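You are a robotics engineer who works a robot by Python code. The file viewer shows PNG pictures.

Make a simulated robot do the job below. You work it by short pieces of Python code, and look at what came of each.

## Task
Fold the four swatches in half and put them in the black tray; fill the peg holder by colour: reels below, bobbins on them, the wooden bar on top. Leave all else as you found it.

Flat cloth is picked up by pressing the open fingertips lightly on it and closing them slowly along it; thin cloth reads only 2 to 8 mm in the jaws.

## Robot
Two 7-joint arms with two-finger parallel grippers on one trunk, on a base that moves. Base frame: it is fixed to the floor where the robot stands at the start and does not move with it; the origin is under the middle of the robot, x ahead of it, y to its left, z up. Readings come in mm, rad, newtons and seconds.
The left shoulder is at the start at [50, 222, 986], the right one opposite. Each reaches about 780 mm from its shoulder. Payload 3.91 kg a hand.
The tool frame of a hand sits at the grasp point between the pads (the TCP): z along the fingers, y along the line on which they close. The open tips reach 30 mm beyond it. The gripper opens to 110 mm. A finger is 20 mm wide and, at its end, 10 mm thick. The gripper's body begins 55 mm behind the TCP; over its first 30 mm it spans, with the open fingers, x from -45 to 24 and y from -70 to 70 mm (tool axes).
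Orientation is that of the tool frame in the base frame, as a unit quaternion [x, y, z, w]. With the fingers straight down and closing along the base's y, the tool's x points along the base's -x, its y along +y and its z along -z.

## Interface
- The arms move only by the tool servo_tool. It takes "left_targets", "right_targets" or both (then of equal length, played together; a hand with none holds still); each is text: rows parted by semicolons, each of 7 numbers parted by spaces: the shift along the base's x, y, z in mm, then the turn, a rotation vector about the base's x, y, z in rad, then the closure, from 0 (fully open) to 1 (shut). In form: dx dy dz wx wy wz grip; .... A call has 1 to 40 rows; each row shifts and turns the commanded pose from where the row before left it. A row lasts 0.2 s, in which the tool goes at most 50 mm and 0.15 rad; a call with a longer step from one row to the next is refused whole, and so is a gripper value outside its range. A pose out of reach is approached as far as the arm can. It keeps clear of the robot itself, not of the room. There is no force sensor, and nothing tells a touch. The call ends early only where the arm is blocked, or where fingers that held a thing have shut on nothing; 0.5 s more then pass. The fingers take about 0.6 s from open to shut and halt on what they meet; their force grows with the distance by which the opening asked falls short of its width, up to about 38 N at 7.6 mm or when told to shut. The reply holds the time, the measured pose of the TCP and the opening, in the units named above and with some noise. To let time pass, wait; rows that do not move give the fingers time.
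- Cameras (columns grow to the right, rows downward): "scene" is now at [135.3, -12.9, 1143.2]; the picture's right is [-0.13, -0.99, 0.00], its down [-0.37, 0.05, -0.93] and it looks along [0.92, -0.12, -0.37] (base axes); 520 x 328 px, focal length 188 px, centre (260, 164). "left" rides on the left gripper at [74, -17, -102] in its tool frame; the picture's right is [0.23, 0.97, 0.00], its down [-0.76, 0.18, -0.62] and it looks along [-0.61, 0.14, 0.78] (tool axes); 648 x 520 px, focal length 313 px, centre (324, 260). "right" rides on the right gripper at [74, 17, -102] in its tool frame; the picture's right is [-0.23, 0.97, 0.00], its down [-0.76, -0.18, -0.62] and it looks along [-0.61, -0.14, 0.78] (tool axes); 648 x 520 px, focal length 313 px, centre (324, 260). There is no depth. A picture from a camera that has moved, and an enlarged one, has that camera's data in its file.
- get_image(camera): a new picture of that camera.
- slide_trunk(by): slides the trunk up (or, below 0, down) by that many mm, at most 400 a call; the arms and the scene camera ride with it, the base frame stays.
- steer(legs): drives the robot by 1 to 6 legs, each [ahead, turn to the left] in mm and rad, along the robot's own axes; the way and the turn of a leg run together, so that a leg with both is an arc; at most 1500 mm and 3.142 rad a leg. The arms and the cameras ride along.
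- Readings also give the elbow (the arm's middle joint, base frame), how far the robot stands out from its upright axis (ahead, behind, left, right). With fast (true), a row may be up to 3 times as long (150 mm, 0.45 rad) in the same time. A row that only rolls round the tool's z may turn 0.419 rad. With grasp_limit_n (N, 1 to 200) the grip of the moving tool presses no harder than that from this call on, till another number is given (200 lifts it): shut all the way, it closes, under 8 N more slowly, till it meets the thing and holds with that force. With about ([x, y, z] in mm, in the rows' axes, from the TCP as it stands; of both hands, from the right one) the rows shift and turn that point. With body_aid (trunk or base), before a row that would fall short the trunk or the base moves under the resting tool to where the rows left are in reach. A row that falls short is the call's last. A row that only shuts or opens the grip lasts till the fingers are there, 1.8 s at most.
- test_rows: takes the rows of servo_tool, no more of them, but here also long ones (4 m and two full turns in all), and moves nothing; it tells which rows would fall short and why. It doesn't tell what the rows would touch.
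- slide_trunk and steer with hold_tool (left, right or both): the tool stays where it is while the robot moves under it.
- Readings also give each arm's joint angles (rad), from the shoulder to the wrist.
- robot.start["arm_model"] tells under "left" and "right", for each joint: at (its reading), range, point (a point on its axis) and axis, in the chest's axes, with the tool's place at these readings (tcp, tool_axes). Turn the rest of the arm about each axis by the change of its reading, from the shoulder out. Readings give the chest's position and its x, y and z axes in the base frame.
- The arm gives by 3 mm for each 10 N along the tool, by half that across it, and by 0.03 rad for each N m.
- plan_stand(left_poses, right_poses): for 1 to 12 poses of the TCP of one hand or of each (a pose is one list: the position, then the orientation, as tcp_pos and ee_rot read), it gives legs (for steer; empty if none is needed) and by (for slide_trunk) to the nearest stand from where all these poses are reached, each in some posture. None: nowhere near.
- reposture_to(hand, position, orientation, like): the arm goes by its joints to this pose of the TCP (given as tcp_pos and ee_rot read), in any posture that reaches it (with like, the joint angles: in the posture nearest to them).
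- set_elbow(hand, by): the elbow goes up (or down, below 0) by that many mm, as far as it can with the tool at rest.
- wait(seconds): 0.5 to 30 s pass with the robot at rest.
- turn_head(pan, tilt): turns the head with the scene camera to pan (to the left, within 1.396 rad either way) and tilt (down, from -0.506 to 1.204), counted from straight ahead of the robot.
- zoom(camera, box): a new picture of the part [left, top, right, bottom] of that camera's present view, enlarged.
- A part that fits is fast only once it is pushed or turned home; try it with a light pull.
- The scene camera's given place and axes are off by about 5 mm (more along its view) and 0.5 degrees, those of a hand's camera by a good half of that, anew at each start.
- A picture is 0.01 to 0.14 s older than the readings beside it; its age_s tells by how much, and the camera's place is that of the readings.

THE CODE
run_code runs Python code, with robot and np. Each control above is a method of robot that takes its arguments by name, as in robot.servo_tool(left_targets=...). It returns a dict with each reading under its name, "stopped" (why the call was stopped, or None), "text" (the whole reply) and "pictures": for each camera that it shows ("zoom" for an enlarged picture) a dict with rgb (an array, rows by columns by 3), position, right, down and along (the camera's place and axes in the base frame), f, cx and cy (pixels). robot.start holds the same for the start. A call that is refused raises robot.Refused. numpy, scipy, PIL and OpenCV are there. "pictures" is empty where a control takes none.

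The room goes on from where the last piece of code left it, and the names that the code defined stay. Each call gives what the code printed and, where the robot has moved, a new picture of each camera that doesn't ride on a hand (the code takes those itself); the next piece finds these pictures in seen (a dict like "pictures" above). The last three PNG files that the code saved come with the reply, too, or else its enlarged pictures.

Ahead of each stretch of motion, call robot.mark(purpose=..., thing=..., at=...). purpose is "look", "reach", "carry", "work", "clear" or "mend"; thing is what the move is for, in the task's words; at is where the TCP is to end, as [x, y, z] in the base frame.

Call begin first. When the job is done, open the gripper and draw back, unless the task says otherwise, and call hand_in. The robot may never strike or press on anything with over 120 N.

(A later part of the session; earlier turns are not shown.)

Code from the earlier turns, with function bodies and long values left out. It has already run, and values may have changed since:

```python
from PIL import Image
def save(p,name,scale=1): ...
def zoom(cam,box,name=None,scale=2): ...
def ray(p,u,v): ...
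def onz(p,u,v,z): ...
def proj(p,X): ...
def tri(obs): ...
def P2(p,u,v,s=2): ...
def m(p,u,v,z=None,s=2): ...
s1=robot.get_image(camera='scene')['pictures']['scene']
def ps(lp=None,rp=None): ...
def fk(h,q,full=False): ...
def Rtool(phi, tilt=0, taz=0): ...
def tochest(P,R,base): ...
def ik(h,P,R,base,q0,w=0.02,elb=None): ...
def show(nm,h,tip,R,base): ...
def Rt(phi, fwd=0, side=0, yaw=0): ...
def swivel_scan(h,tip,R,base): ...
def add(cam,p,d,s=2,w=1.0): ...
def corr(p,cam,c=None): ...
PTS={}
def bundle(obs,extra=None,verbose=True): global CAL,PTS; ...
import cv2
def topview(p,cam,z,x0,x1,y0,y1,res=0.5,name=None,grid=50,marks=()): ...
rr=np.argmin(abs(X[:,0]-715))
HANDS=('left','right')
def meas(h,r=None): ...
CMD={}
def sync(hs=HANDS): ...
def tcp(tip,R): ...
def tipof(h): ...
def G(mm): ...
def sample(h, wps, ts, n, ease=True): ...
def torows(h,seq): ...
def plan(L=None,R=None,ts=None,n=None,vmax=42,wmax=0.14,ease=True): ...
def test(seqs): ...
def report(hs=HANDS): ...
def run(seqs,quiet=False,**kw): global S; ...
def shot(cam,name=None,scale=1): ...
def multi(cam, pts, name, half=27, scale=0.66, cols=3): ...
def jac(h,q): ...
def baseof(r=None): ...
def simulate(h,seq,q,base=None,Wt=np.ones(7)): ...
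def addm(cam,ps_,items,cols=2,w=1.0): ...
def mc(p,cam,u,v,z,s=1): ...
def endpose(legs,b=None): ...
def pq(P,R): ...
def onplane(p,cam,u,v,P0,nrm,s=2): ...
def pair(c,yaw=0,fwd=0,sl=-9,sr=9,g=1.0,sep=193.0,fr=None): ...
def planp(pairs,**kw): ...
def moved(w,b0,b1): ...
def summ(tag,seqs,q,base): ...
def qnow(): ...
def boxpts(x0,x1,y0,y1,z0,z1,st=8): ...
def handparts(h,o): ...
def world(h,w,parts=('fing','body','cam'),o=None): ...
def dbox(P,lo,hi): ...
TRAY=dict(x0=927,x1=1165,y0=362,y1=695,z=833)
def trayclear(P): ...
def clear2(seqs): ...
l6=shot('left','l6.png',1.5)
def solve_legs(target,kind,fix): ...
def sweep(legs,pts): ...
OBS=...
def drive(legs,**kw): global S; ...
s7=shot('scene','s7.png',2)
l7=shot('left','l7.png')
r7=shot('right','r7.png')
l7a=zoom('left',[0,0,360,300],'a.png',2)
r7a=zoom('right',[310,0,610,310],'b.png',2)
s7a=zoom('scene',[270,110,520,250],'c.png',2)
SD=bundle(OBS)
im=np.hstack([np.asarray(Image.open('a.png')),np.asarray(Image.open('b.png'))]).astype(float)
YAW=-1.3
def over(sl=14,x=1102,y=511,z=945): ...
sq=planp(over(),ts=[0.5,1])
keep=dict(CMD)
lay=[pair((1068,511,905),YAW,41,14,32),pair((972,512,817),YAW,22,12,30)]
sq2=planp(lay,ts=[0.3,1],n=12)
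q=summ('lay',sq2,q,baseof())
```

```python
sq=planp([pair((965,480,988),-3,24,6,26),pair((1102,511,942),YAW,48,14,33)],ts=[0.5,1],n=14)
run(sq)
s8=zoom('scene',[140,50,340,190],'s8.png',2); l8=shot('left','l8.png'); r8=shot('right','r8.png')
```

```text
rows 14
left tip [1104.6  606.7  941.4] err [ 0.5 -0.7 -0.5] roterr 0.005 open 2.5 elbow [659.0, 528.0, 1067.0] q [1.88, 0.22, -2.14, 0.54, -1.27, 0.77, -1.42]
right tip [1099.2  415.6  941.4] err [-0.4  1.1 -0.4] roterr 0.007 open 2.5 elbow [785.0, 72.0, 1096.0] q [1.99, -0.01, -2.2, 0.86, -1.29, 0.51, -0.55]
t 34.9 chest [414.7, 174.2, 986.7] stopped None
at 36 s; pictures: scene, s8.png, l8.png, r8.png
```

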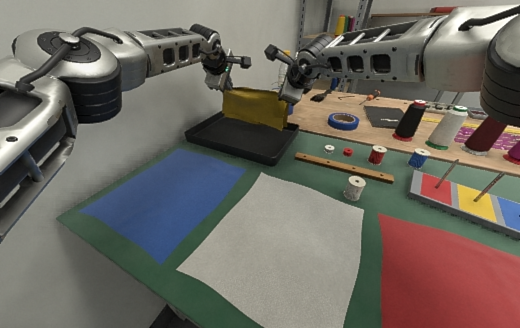

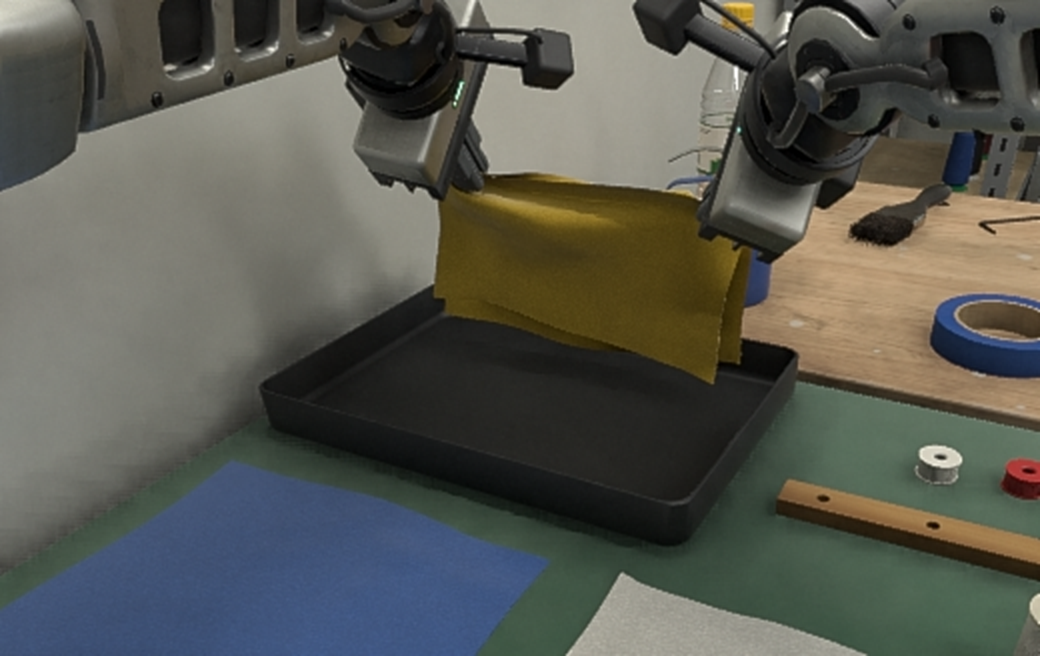

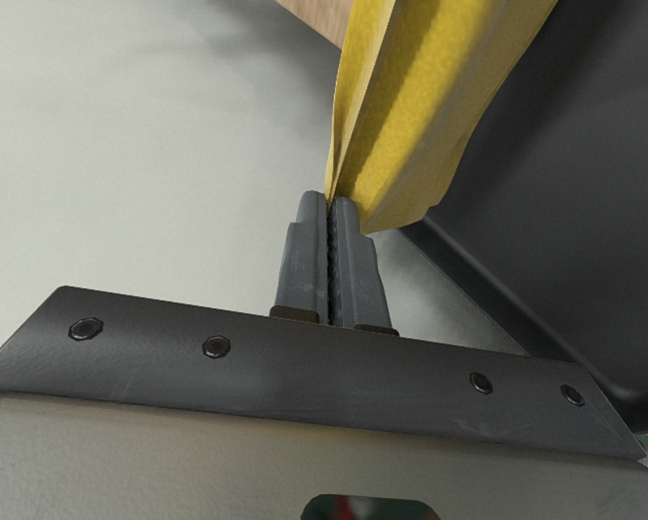

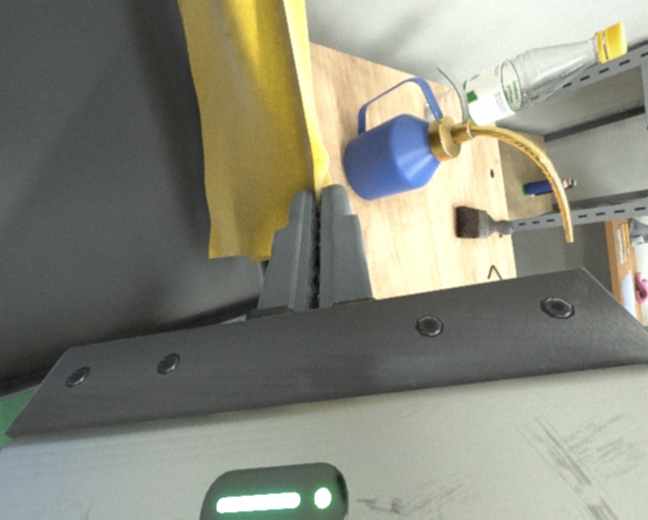

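```python
def T2(*a): return tri([(corr(p,c),u/s,v/s) for p,c,u,v,s in a])
print('near layer right',T2((s8,'scene',714,383,2),(r8,'right',208,258,1)))
print('far layer right',T2((s8,'scene',740,363,2),(r8,'right',262,262,1)))
print('near layer left',T2((s8,'scene',434,297,2),(l8,'left',421,219,1)))
print('far layer left',T2((s8,'scene',445,315,2),(l8,'left',438,206,1)))
print('rim corners',T2((s8,'scene',680,505,2),(r7a,'right',262,108,2)),T2((s8,'scene',790,352,2),(r7a,'right',1052,257,2)))
```

```text
near layer right (array([1084.6,  401.7,  825.7]), [0.0, 0.0])
far layer right (array([1124.5,  392. ,  826.8]), [3.2, 3.2])
near layer left (array([1097.2,  651.4,  844.1]), [1.1, 1.1])
far layer left (array([1096.3,  642.5,  830.7]), [0.5, 0.5])
rim corners (array([922. , 363.3, 831.8]), [0.7, 0.7]) (array([1137.4,  358.8,  835.6]), [2.2, 2.2])
at 36 s; pictures: none, as the robot has not moved
```

```python
lay=[pair((1094,511,920),YAW,46,14,33),pair((1058,511,909),YAW,40,14,32),pair((1030,511,884),YAW,33,13,31),pair((971,512,818),YAW,21,12,30)]
sq=planp(lay,ts=[0.17,0.4,0.6,1],n=18); clear2(sq)
run(sq)
s9=zoom('scene',[150,80,330,190],'s9.png',2); l9=shot('left','l9.png'); r9=shot('right','r9.png')
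```

```text
hands apart 30 tray rim 20 hand ymax 636
rows 18
left tip [973.6 607.9 817.9] err [ 0.4 -0.6 -0.1] roterr 0.003 open 2.5 elbow [613.0, 594.0, 1071.0] q [1.93, 0.49, -2.18, 1.09, -1.38, 1.04, -1.27]
right tip [969.1 416.3 819.1] err [0.3 0.7 1. ] roterr 0.005 open 2.5 elbow [796.0, 52.0, 1085.0] q [1.94, 0.06, -2.14, 1.24, -1.26, 0.62, -0.24]
t 40.2 chest [414.6, 174.2, 986.7] stopped None
at 40 s; pictures: scene, s9.png, l9.png, r9.png
```

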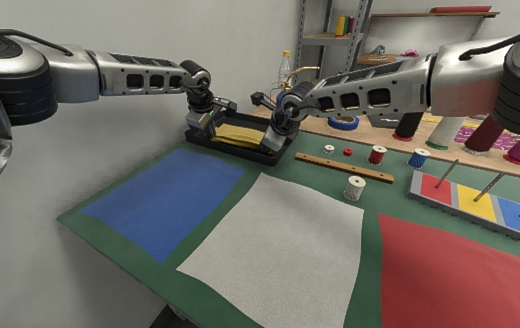

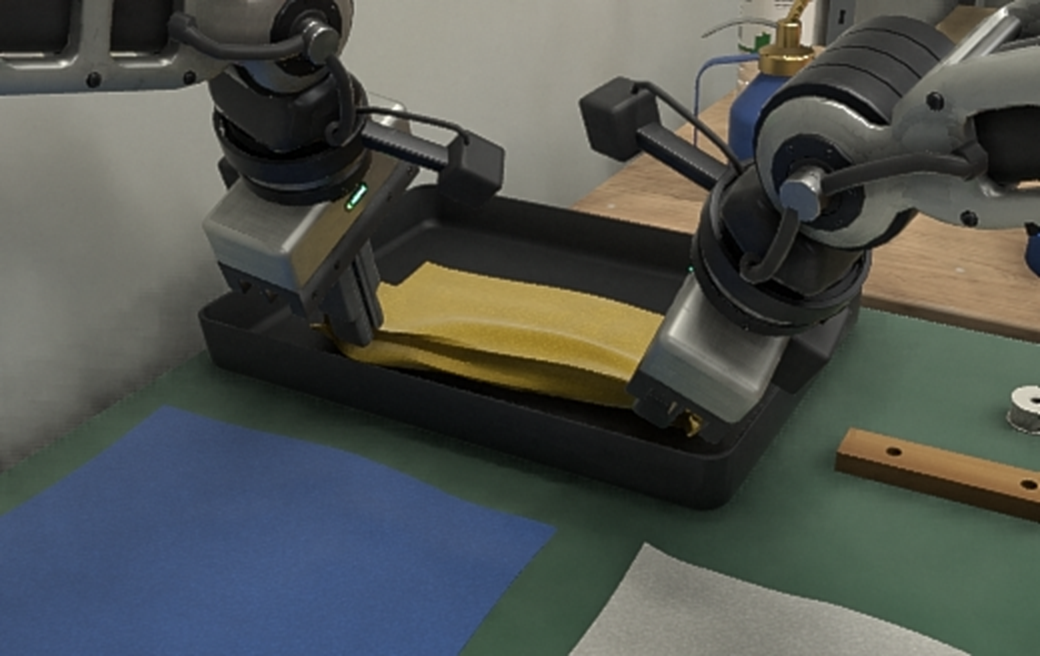

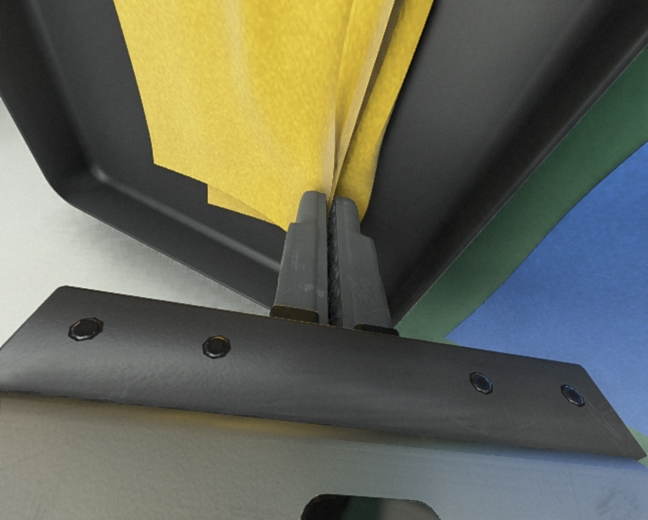

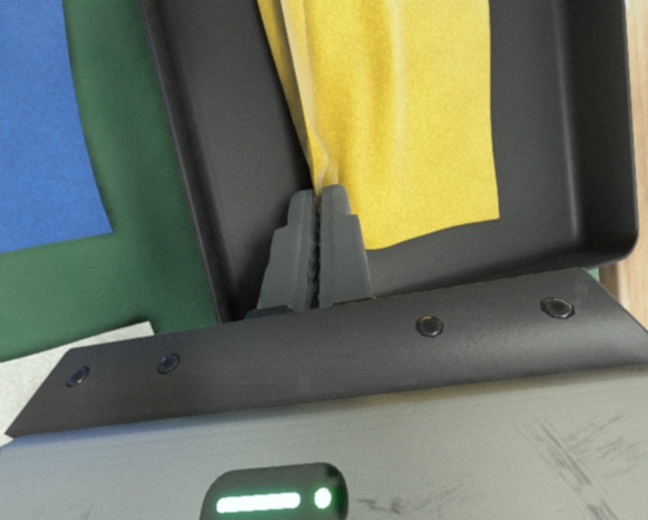

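```python
print('top L',mc(l9,'left',154,163,807),'bottom L',mc(l9,'left',208,204,805),'top R',mc(r9,'right',499,218,807))
print(T2((s9,'scene',426,263,2),(l9,'left',154,163,1)))
a=zoom('left',[100,0,460,290],'a.png',1.5); b=zoom('right',[240,0,540,280],'b.png',1.5); c=zoom('scene',[195,115,285,165],'c.png',2)
```

```text
top L [1088.3  640.2  807. ] bottom L [1052.5  655.1  805. ] top R [1078.6  388.1  807. ]
(array([1089.1,  641.9,  806.5]), [0.9, 0.9])
at 40 s; pictures: a.png, b.png, c.png
```

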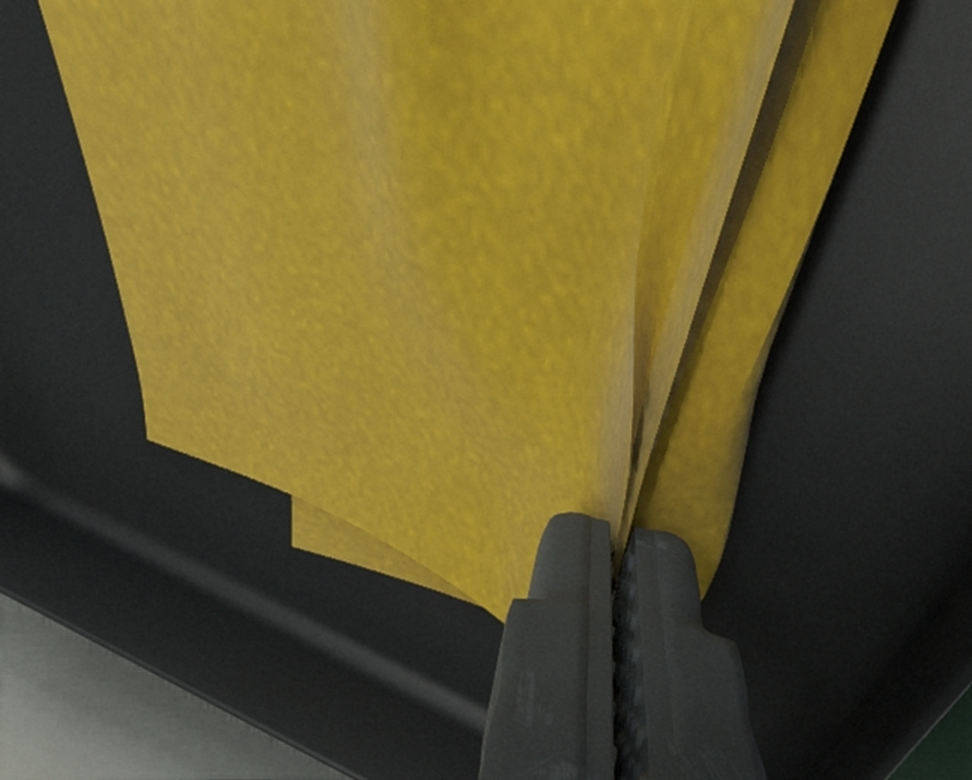

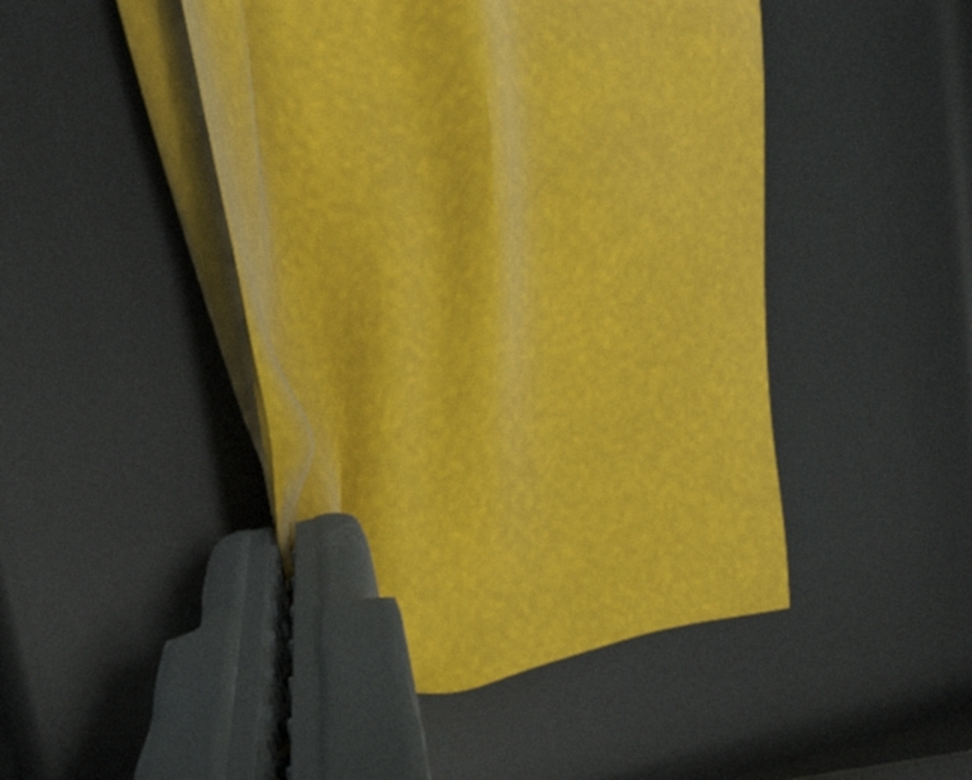

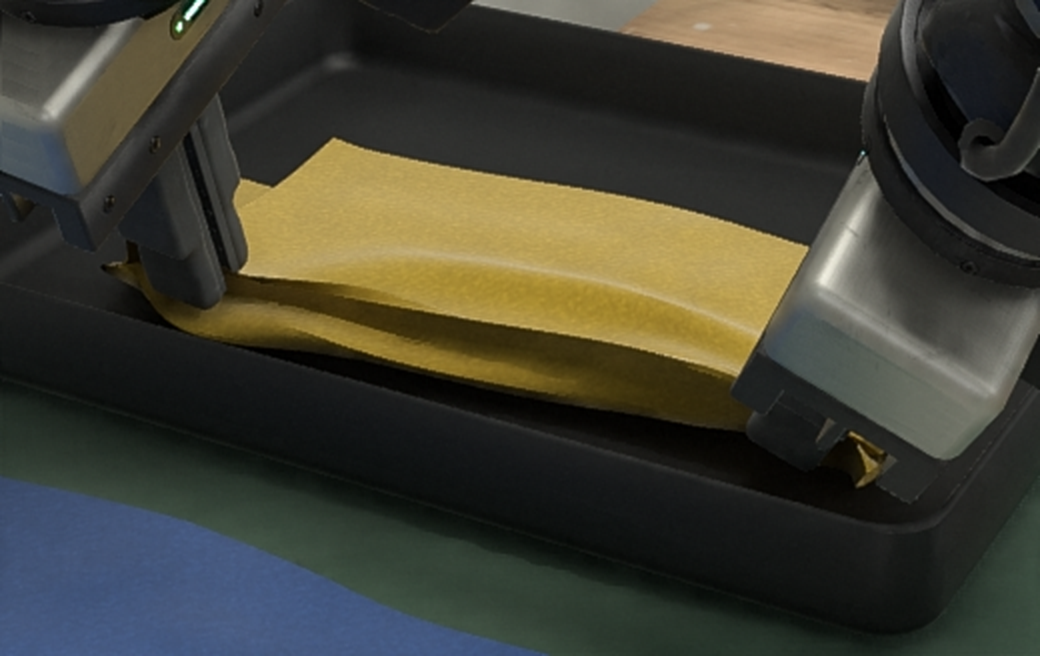

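```python
def hand(h,tip,fwd,side,yaw=YAW,g=1.0):
    R=Rt(-90 if h=='left' else 90,fwd,side,yaw); return (tcp(tip,R),R,g)
wl=hand('left',(957,608,821),19,12); wr=hand('right',(962,415.5,821),20,30)
for h,w in (('left',wl),('right',wr)): print(h,trayclear(world(h,w)),trayclear(world(h,w,o=16)))
robot.mark(purpose='work',thing='yellow swatch',at=wl[0].tolist())
run(plan(L=[wl],R=[wr],n=4))
l9=shot('left','l9.png'); r9=shot('right','r9.png'); c=zoom('scene',[190,115,290,170],'c.png',2)
```

```text
left 11.34499402431146 4.637000953860644
right 15.266682368674152 8.54029332658225
rows 4
left tip [957.9 607.2 821.3] err [ 0.7 -0.8  0.3] roterr 0.007 open 2.5 elbow [604.0, 600.0, 1077.0] q [1.96, 0.52, -2.19, 1.16, -1.39, 1.07, -1.26]
right tip [962.1 415.8 820.8] err [ 0.   0.2 -0.3] roterr 0.005 open 2.5 elbow [795.0, 51.0, 1088.0] q [1.96, 0.07, -2.14, 1.26, -1.26, 0.62, -0.22]
t 41.3 chest [414.7, 174.3, 986.7] stopped None
at 41 s; pictures: scene, l9.png, r9.png, c.png
```

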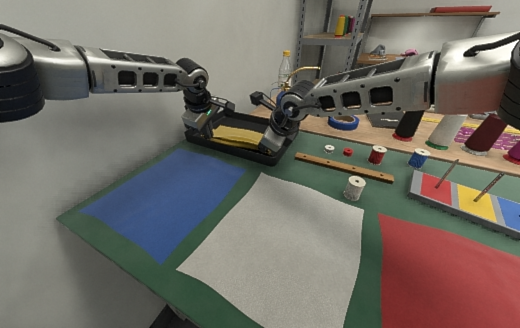

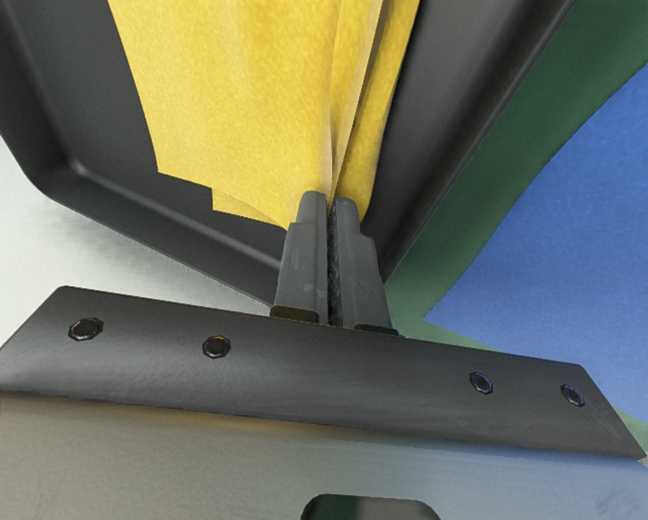

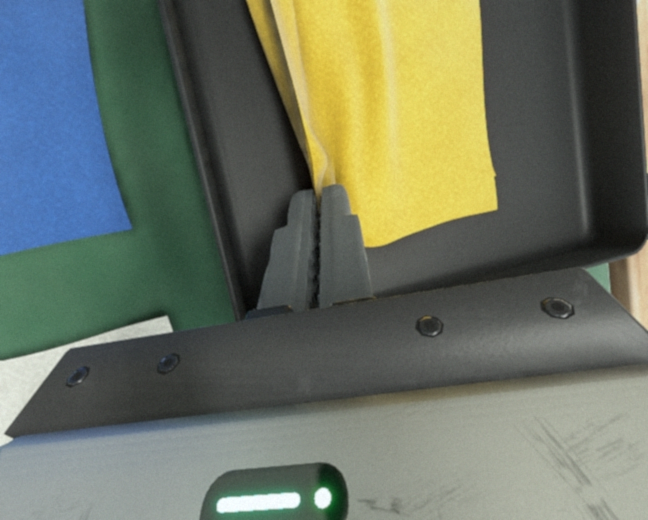

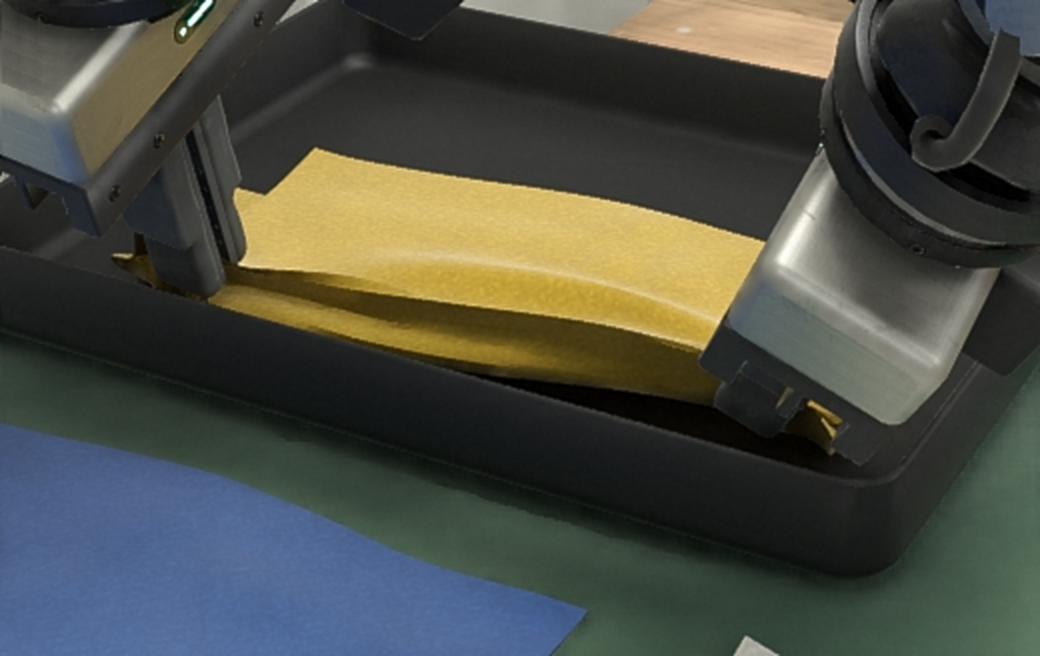

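```python
Lw=[hand('left',(1040,608,915),36,13),hand('left',(1116,607,936),55,14)]
Rw=[hand('right',(1036,415.5,915),34,31),hand('right',(1110,415,942),52,33)]
sq=plan(L=Lw,R=Rw,ts=[0.55,1],n=12); print(test(sq)); summ('up',sq,qnow(),baseof()); clear2(sq)
robot.mark(purpose='mend',thing='yellow swatch',at=hand('left',(1010,608,821),31,12)[0].tolist())
run(sq)
s8=zoom('scene',[170,60,330,170],'s8.png',2); l8=shot('left','l8.png'); r8=shot('right','r8.png')
```

```text
every row is in reach
   up left n 12 err 0 q2min 0.29 q3min -2.18 q4 0.67..1.13 q6 0.62..1.08 elb ymax 597 zmin 1059 end [ 651.6  545.3 1059.6]
   up right n 12 err 0 q2min -0.01 q3min -2.19 q4 0.87..1.25 q6 0.47..0.69 elb ymax 71 zmin 1090 end [ 787.6   71.1 1090.2]
   hands apart 27 tray rim 22 hand ymax 635
rows 12
left tip [1116.6  606.4  936.3] err [ 0.5 -0.6  0.2] roterr 0.003 open 2.5 elbow [652.0, 546.0, 1057.0] q [1.85, 0.29, -2.06, 0.67, -1.52, 0.62, -1.21]
right tip [1109.5  415.6  941.6] err [-0.4  0.6 -0.3] roterr 0.005 open 2.5 elbow [787.0, 72.0, 1090.0] q [1.97, -0.01, -2.2, 0.86, -1.44, 0.47, -0.48]
t 44.5 chest [414.8, 174.3, 986.0] stopped None
at 45 s; pictures: scene, s8.png, l8.png, r8.png
```

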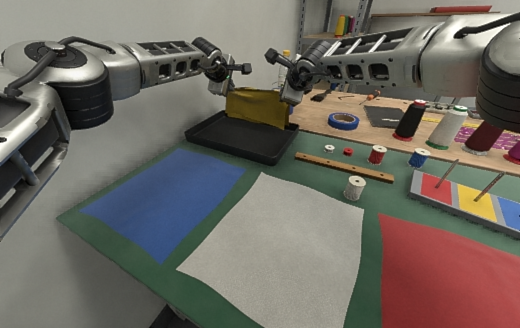

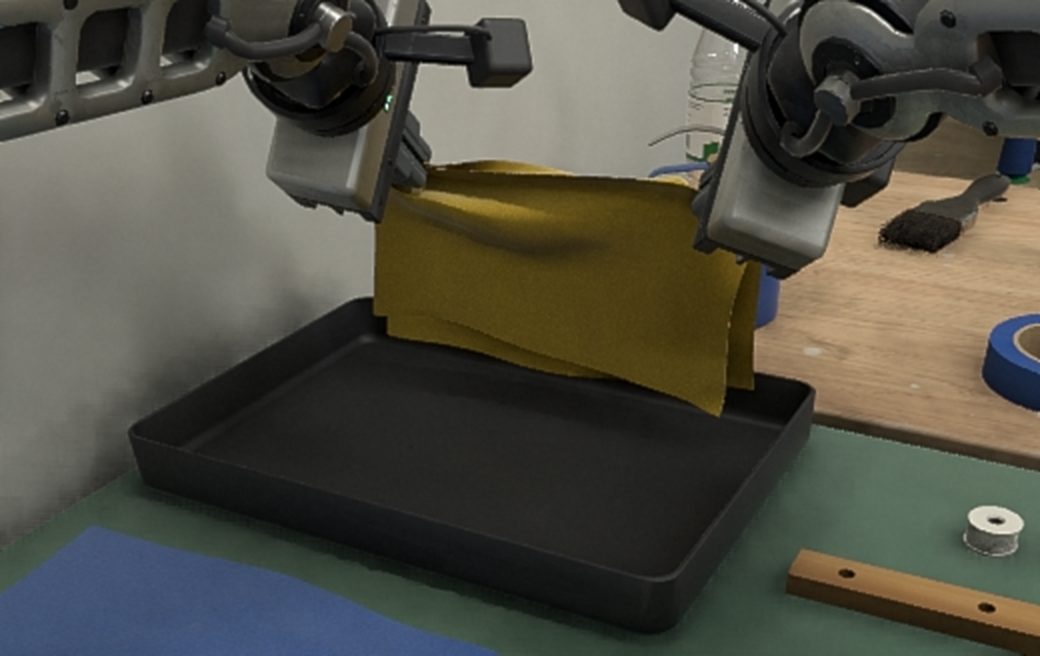

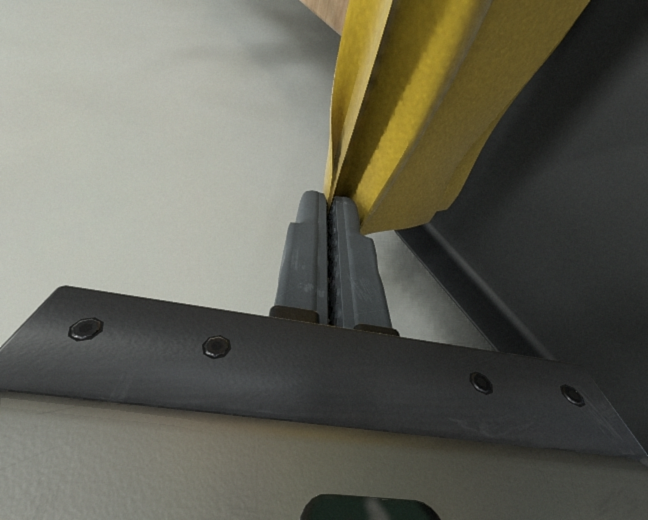

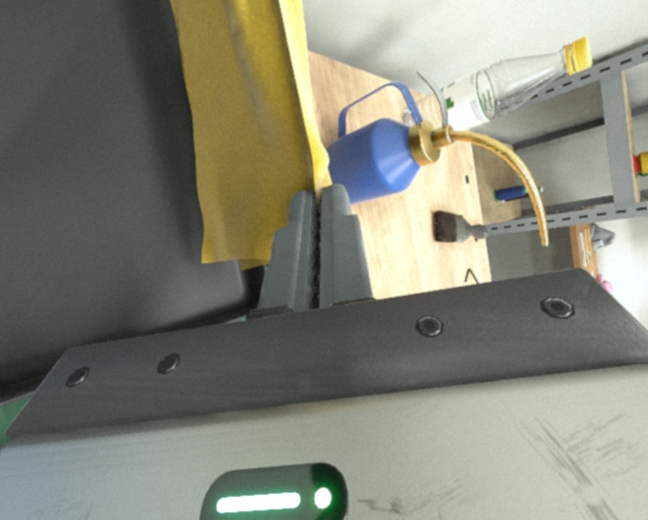

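```python
print('near layer right',T2((s8,'scene',721,416,2),(r8,'right',202,263,1)))
print('far layer right',T2((s8,'scene',753,390,2),(r8,'right',241,269,1)))
print('near layer left',T2((s8,'scene',374,316,2),(l8,'left',430,222,1)))
print('far layer left',T2((s8,'scene',387,334,2),(l8,'left',448,209,1)))
```

```text
near layer right (array([1097. ,  398.7,  827.3]), [0.7, 0.7])
far layer right (array([1121.5,  388. ,  835.1]), [0.6, 0.6])
near layer left (array([1113.8,  645.5,  840. ]), [0.6, 0.6])
far layer left (array([1112.7,  635.6,  829.6]), [1.0, 1.0])
at 45 s; pictures: none, as the robot has not moved
```

```python
Lw=[hand('left',(1113,607,912),53,14),hand('left',(1098,607,899),50,14),hand('left',(1066,607,872),43,13),hand('left',(1014,607,822),32,12)]
Rw=[hand('right',(1107,415,921),49,33),hand('right',(1086,415,907),44,32),hand('right',(1050,415,878),36,31),hand('right',(990,416,821),22,30)]
sq=plan(L=Lw,R=Rw,ts=[0.17,0.33,0.58,1],n=16); clear2(sq)
run(sq)
s9=zoom('scene',[180,95,310,175],'s9.png',2); l9=shot('left','l9.png'); r9=shot('right','r9.png')
```

```text
hands apart 29 tray rim 15 hand ymax 635
rows 16
left tip [1015.   606.5  822.6] err [ 0.9 -0.4  0.5] roterr 0.007 open 2.5 elbow [617.0, 592.0, 1062.0] q [1.89, 0.48, -2.17, 1.07, -1.47, 0.84, -1.19]
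right tip [990.6 416.7 820.9] err [ 0.6  0.6 -0.2] roterr 0.005 open 2.5 elbow [799.0, 55.0, 1073.0] q [1.9, 0.06, -2.11, 1.14, -1.25, 0.65, -0.33]
t 48.6 chest [414.8, 174.3, 986.0] stopped None
at 49 s; pictures: scene, s9.png, l9.png, r9.png
```

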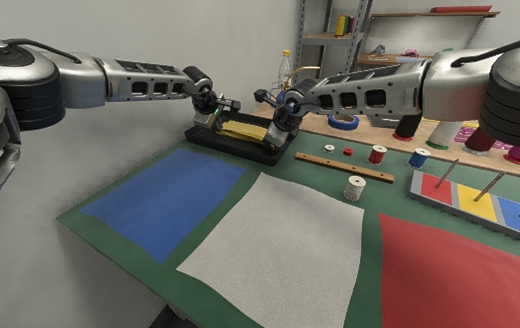

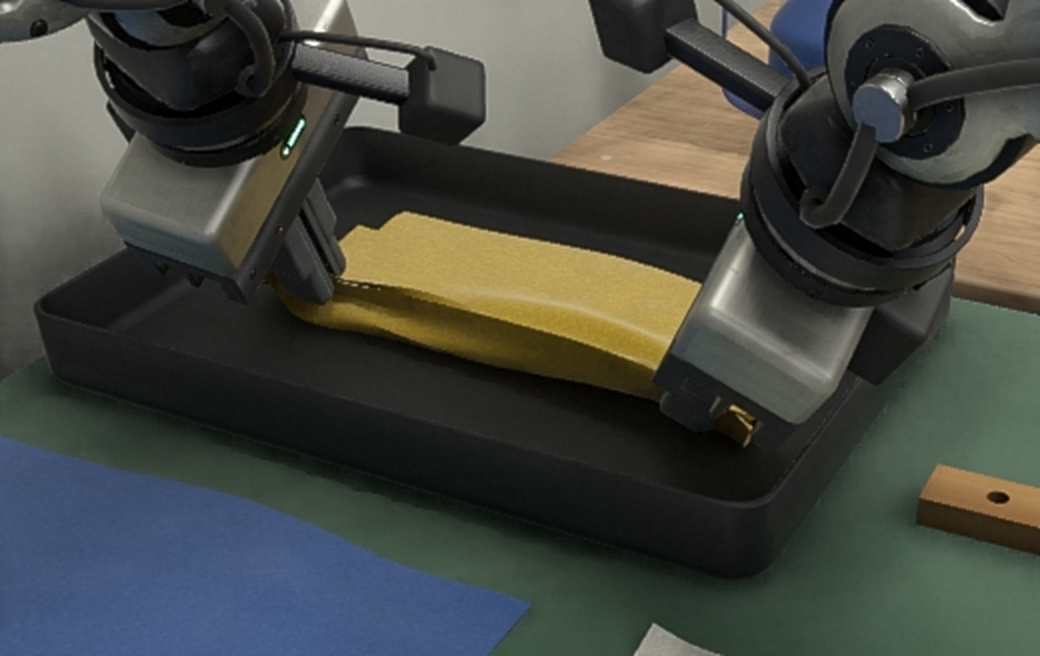

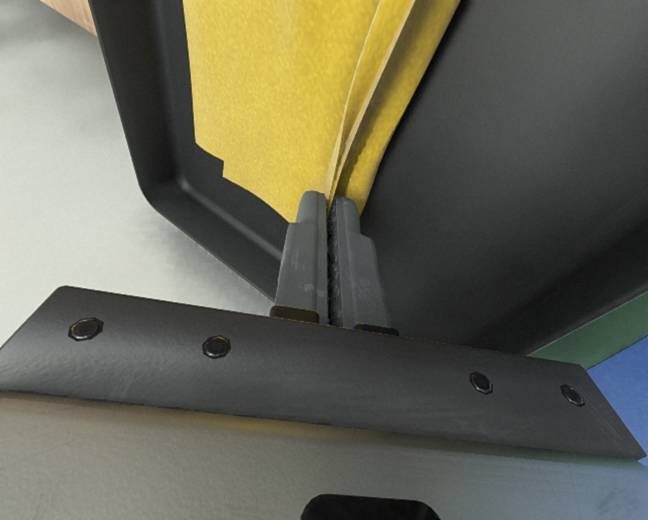

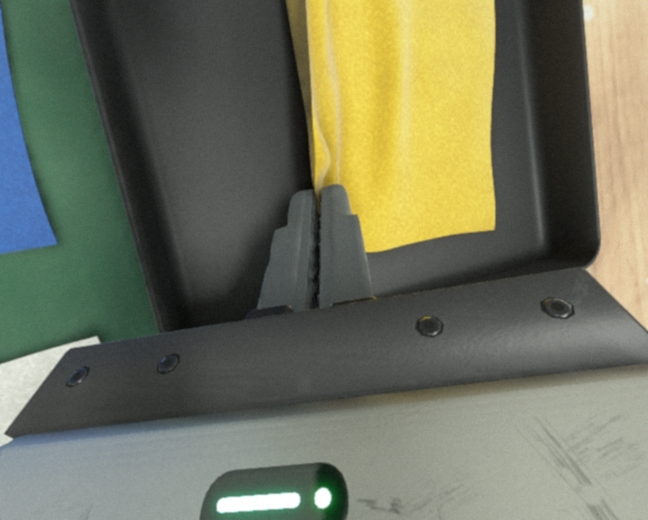

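```python
print('top L',mc(l9,'left',195,142,807),'bottom L',mc(l9,'left',223,178,805),'top R',mc(r9,'right',495,229,807))
Lw=[hand('left',(1014,607,824),31,12,g=G(26)),hand('left',(994,607,831),24,12,g=G(26))]
Rw=[hand('right',(990,416,823),21,30,g=G(26)),hand('right',(974,416,831),16,30,g=G(26))]
sq=plan(L=Lw,R=Rw,ts=[0.5,1],n=8,ease=False); clear2(sq)
robot.mark(purpose='clear',thing='yellow swatch',at=Lw[-1][0].tolist())
run(sq)
s9=zoom('scene',[180,95,310,175],'s9.png',2); l9=shot('left','l9.png'); r9=shot('right','r9.png')
```

```text
top L [1124.2  631.1  807. ] bottom L [1102.4  647.1  805. ] top R [1100.2  381.9  807. ]
   hands apart 28 tray rim 15 hand ymax 635
rows 8
left tip [995.  607.3 830.6] err [ 1.   0.3 -0.4] roterr 0.002 open 25.5 elbow [621.0, 585.0, 1067.0] q [1.91, 0.45, -2.15, 1.0, -1.38, 1.02, -1.3]
right tip [974.2 415.9 831.2] err [ 0.2 -0.3  0.1] roterr 0.006 open 26.4 elbow [800.9, 49.0, 1072.0] q [1.89, 0.08, -2.04, 1.13, -1.16, 0.75, -0.38]
t 50.7 chest [414.8, 174.3, 986.0] stopped None
at 51 s; pictures: scene, s9.png, l9.png, r9.png
```

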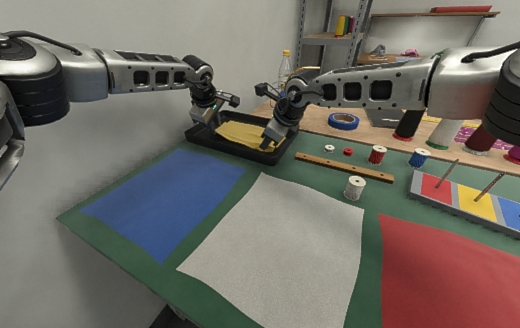

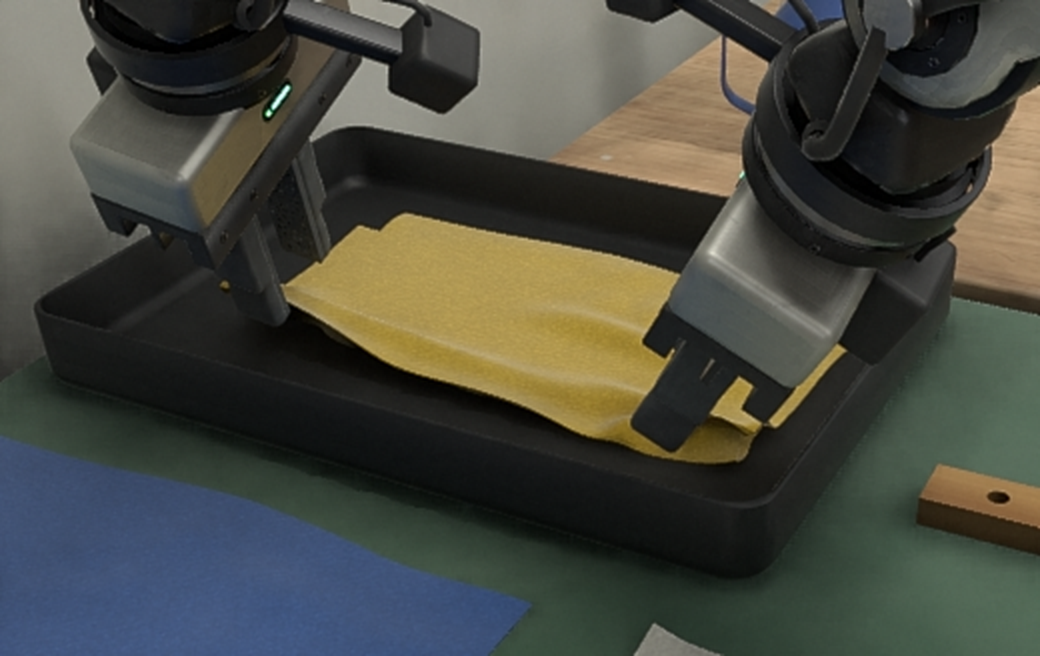

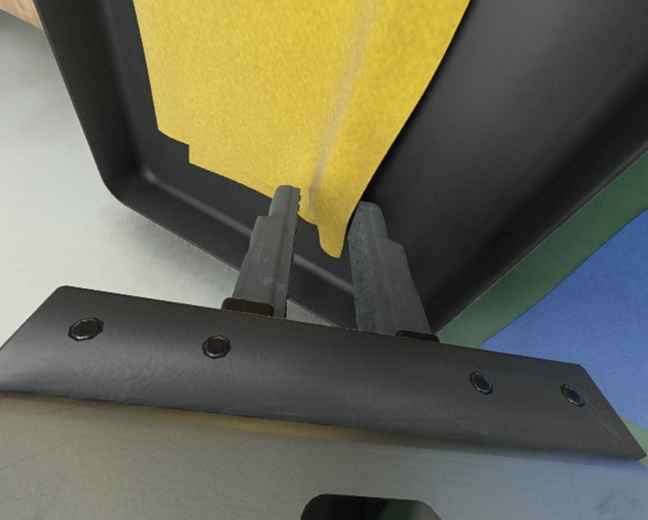

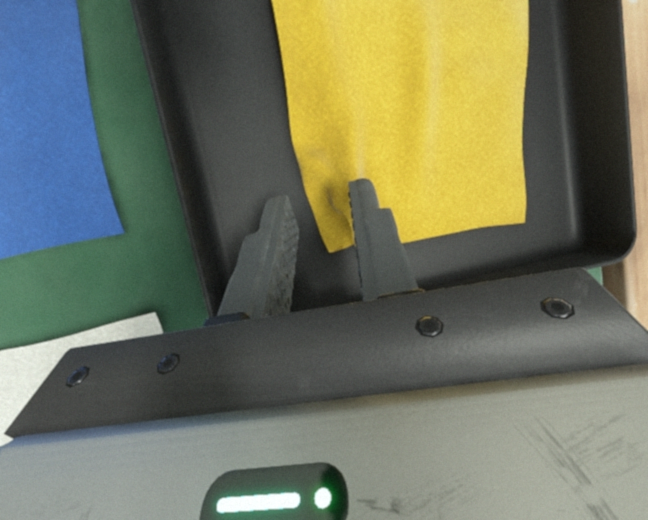

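```python
def outline(p,cam,x0,x1,y0,y1,test_,name=None):
    raw,X,Y=topview(p,cam,803,x0,x1,y0,y1,name=name)
    mk=test_(raw.astype(int)).astype('uint8'); n,lab,st,_=cv2.connectedComponentsWithStats(mk); mk=lab==(1+np.argmax(st[1:,4]))
    return mk,X,Y
isred=lambda a:(a[...,0]>a[...,1]+35)&(a[...,0]>a[...,2]+30)
mk,X,Y=outline(s1,'scene',550,890,-175,130,isred,'a.png')
for y in (85,75,65,-105,-115,-125):
    c=np.argmin(abs(Y[0]-y)); xs=X[mk[:,c],c]; print(y,xs.min(),xs.max(),(xs.min()+xs.max())/2)
rr=np.argmin(abs(X[:,0]-730)); print(Y[rr,mk[rr]].min(),Y[rr,mk[rr]].max())
topview(l6,'left',803,550,890,-175,130,name='b.png')
Image.fromarray(np.hstack([np.asarray(Image.open(n)) for n in ('a.png','b.png')])).save('a.png')
keep=dict(CMD)
for sl,sr in ((-9,9),(-16,3),(-20,0)):
    sq=planp([pair((950,500,900),YAW,18,8,27,G(40)),pair((800,200,925),-1,6,-4,15,G(54)),pair((731,-22,830),-0.7,0,sl,sr,G(54))],ts=[0.2,0.6,1])
    print(sl,sr,test(sq)); summ('red',sq,qnow(),baseof()); clear2(sq)
```

```text
Traceback (most recent call last):
  File "code45", line 7, in <module>
    mk,X,Y=outline(s1,'scene',550,890,-175,130,isred,'a.png')
           ~~~~~~~^^^^^^^^^^^^^^^^^^^^^^^^^^^^^^^^^^^^^^^^^^^
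  File "code45", line 3, in outline
    raw,X,Y=topview(p,cam,803,x0,x1,y0,y1,name=name)
            ~~~~~~~^^^^^^^^^^^^^^^^^^^^^^^^^^^^^^^^^
  File "code16", line 13, in topview
    r_=int((x1-gx)/res); im[r_,::4]=255; cv2.putText(im,'%d'%gx,(2,r_-2),0,0.45,(255,255,255),1)
                         ~~^^^^^^^^
IndexError: index 680 is out of bounds for axis 0 with size 680
at 51 s; pictures: none, as the robot has not moved
```

```python
mk,X,Y=outline(s1,'scene',555,890,-175,130,isred,'a.png')
for y in (85,75,65,-105,-115,-125):
    c=np.argmin(abs(Y[0]-y)); xs=X[mk[:,c],c]; print(y,xs.min(),xs.max(),(xs.min()+xs.max())/2)
rr=np.argmin(abs(X[:,0]-730)); print(Y[rr,mk[rr]].min(),Y[rr,mk[rr]].max())
topview(l6,'left',803,555,890,-175,130,name='b.png')
Image.fromarray(np.hstack([np.asarray(Image.open(n)) for n in ('a.png','b.png')])).save('a.png')
keep=dict(CMD)
for sl,sr in ((-9,9),(-16,3),(-20,0)):
    sq=planp([pair((950,500,900),YAW,18,8,27,G(40)),pair((800,200,925),-1,6,-4,15,G(54)),pair((731,-22,830),-0.7,0,sl,sr,G(54))],ts=[0.2,0.6,1])
    print(sl,sr,test(sq)); summ('red',sq,qnow(),baseof()); clear2(sq)
```

```text
85 588.5 863.5 726.0
75 590.0 865.0 727.5
65 590.5 864.0 727.25
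-105 587.5 864.0 725.75
-115 586.0 864.5 725.25
-125 584.5 865.0 724.75
-150.0 102.5
-9 9 every row is in reach
   red left n 32 err 0 q2min -0.28 q3min -2.14 q4 1.01..1.69 q6 1.05..1.36 elb ymax 601 zmin 1071 end [ 654.1  370.7 1140.2]
   red right n 32 err 5 q2min 0.07 q3min -2.19 q4 1.13..2.42 q6 0.77..2.01 elb ymax 50 zmin 889 end [ 542.8 -306.9  890. ]
   hands apart 19 tray rim 20 hand ymax 635
-16 3 every row is in reach
   red left n 32 err 0 q2min -0.19 q3min -2.14 q4 1.01..1.71 q6 0.93..1.36 elb ymax 601 zmin 1071 end [ 658.5  397.6 1135.9]
   red right n 32 err 8 q2min 0.07 q3min -2.21 q4 1.13..2.44 q6 0.77..2.01 elb ymax 50 zmin 906 end [ 556.3 -310.9  906.6]
   hands apart 21 tray rim 20 hand ymax 635
-20 0 every row is in reach
   red left n 32 err 0 q2min -0.15 q3min -2.14 q4 1.01..1.73 q6 0.86..1.36 elb ymax 601 zmin 1071 end [ 660.7  412.5 1131.8]
   red right n 32 err 9 q2min 0.07 q3min -2.22 q4 1.13..2.46 q6 0.77..2.01 elb ymax 50 zmin 914 end [ 564.  -312.1  914.9]
   hands apart 22 tray rim 20 hand ymax 635
at 51 s; pictures: scene, b.png, a.png
```

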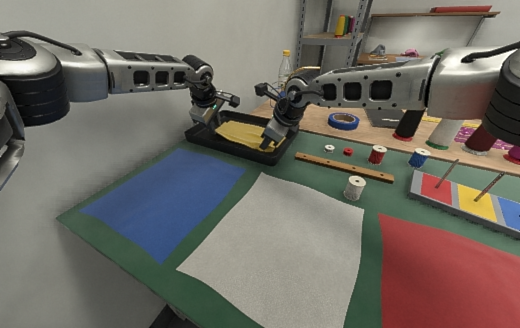

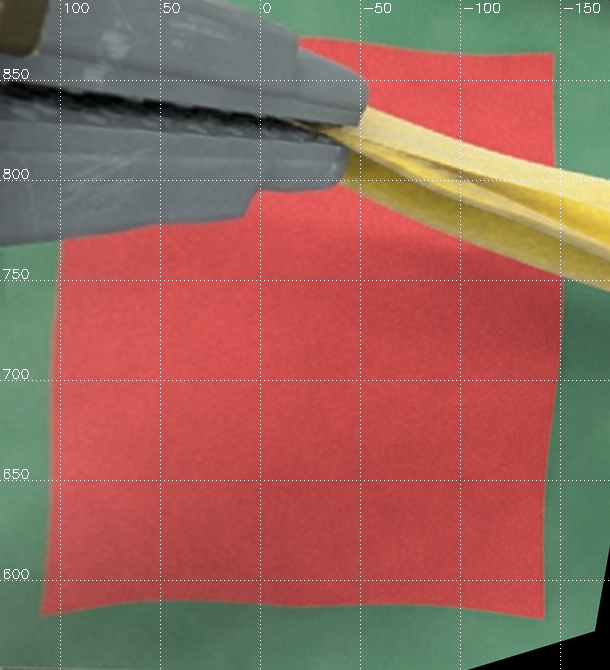

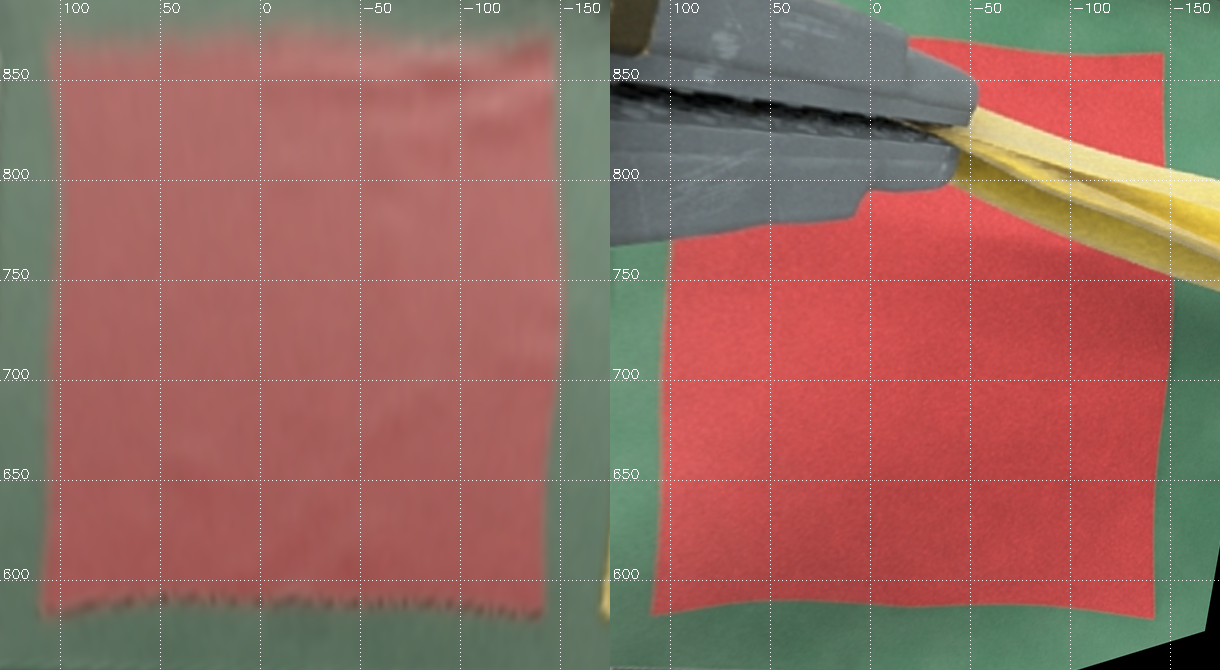

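```python
bT=baseof(); bR=(bT[0],bT[1],-8.0,bT[3])
def rel(pr,bfrom,bto): return tuple(moved(w,bfrom,bto) for w in pr)
hov=pair((734.5,-23,885),-0.5,0,-9,9,G(54))
sq=planp([pair((965,505,885),YAW,20,10,28,G(30)),rel(hov,bR,bT)],ts=[0.25,1])
print(test(sq)); q=summ('red',sq,qnow(),bT); clear2(sq)
keep=dict(CMD)
for h,w in zip(HANDS,hov): CMD[h]=w
summ('down',planp([pair((734.5,-23,801),-0.5,0,-9,9,G(54))]),q,bR); CMD.update(keep)
robot.mark(purpose='reach',thing='red swatch',at=pair((734.5,-23,801),-0.5)[0][0].tolist())
run(sq)
s10=zoom('scene',[175,95,315,180],'s10.png',2); s10f=shot('scene')
```

```text
every row is in reach
   red left n 20 err 0 q2min 0.17 q3min -2.14 q4 1.00..1.84 q6 1.05..1.30 elb ymax 599 zmin 1071 end [ 610.4  495.4 1176.2]
   red right n 20 err 0 q2min 0.07 q3min -2.13 q4 1.13..2.05 q6 0.76..1.50 elb ymax 50 zmin 1077 end [ 699.4 -245.7 1085.3]
   hands apart 18 tray rim 21 hand ymax 635
   down left n 2 err 0 q2min 0.10 q3min -2.03 q4 1.89..1.91 q6 0.90..1.01 elb ymax 377 zmin 1150 end [ 743.3  364.7 1150.1]
   down right n 2 err 0 q2min 1.14 q3min -2.23 q4 2.10..2.13 q6 1.30..1.40 elb ymax -329 zmin 1061 end [ 509.6 -331.1 1061.2]
rows 20
left tip [748.5 214.4 884.4] err [-0.1  0.3 -0.6] roterr 0.006 open 53.6 elbow [609.0, 493.0, 1180.0] q [2.3, 0.16, -1.9, 1.84, -0.9, 1.1, 0.0]
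right tip [825.8  38.  884.6] err [-0.3  0.7 -0.4] roterr 0.003 open 54.3 elbow [698.0, -245.0, 1088.0] q [2.42, 1.12, -2.15, 2.06, -1.06, 1.49, -0.86]
t 55.2 chest [414.8, 174.4, 986.3] stopped None
at 55 s; pictures: scene, s10.png
```

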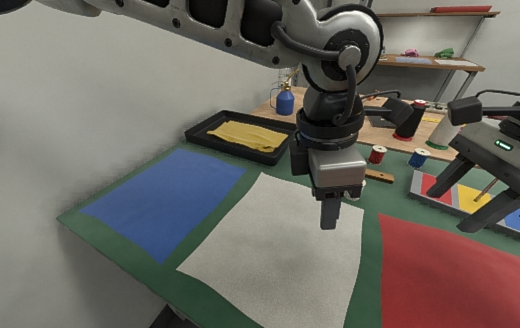

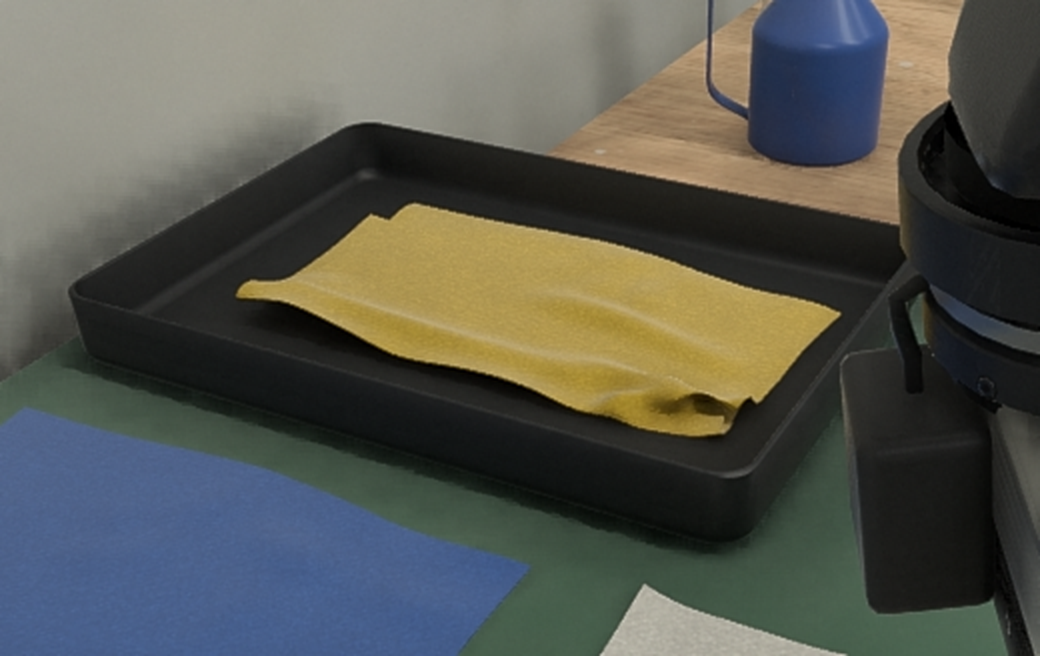

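```python
print('yellow now',[mc(s10,'scene',*uv,z,2) for uv,z in [((413,203),808),((371,214),806),((237,293),822),((728,433),810),((842,312),808),((400,357),810)]])
drive([[0,float(np.radians(-8-baseof()[2]))]]); report()
l11=shot('left','l11.png'); r11=shot('right','r11.png')
```

```text
yellow now [array([1121.1,  631.3,  808. ]), array([1103.3,  646.9,  806. ]), array([976.2, 633.9, 822. ]), array([979.3, 389.8, 810. ]), array([1100.9,  380.8,  808. ]), array([975.1, 545.7, 810. ])]
base [414.9 174.3  -8.  986.3] stopped None stands out [420.0, 290.0, 310.0, 550.0]
left pred-meas [-0.5 -0.3  0.5]
right pred-meas [-0.2 -0.3 -0.1]
left tip [736.   73.5 884.5] err [0. 0. 0.] roterr 0.000 open 53.6 elbow [723.0, 385.0, 1179.0] q [2.3, 0.16, -1.9, 1.84, -0.9, 1.1, 0.0]
right tip [ 733.7 -119.5  885.1] err [0. 0. 0.] roterr 0.000 open 54.3 elbow [501.0, -325.0, 1088.0] q [2.42, 1.12, -2.15, 2.05, -1.06, 1.49, -0.86]
t 56.9 chest [414.9, 174.3, 986.3] stopped None
at 57 s; pictures: scene, l11.png, r11.png
```

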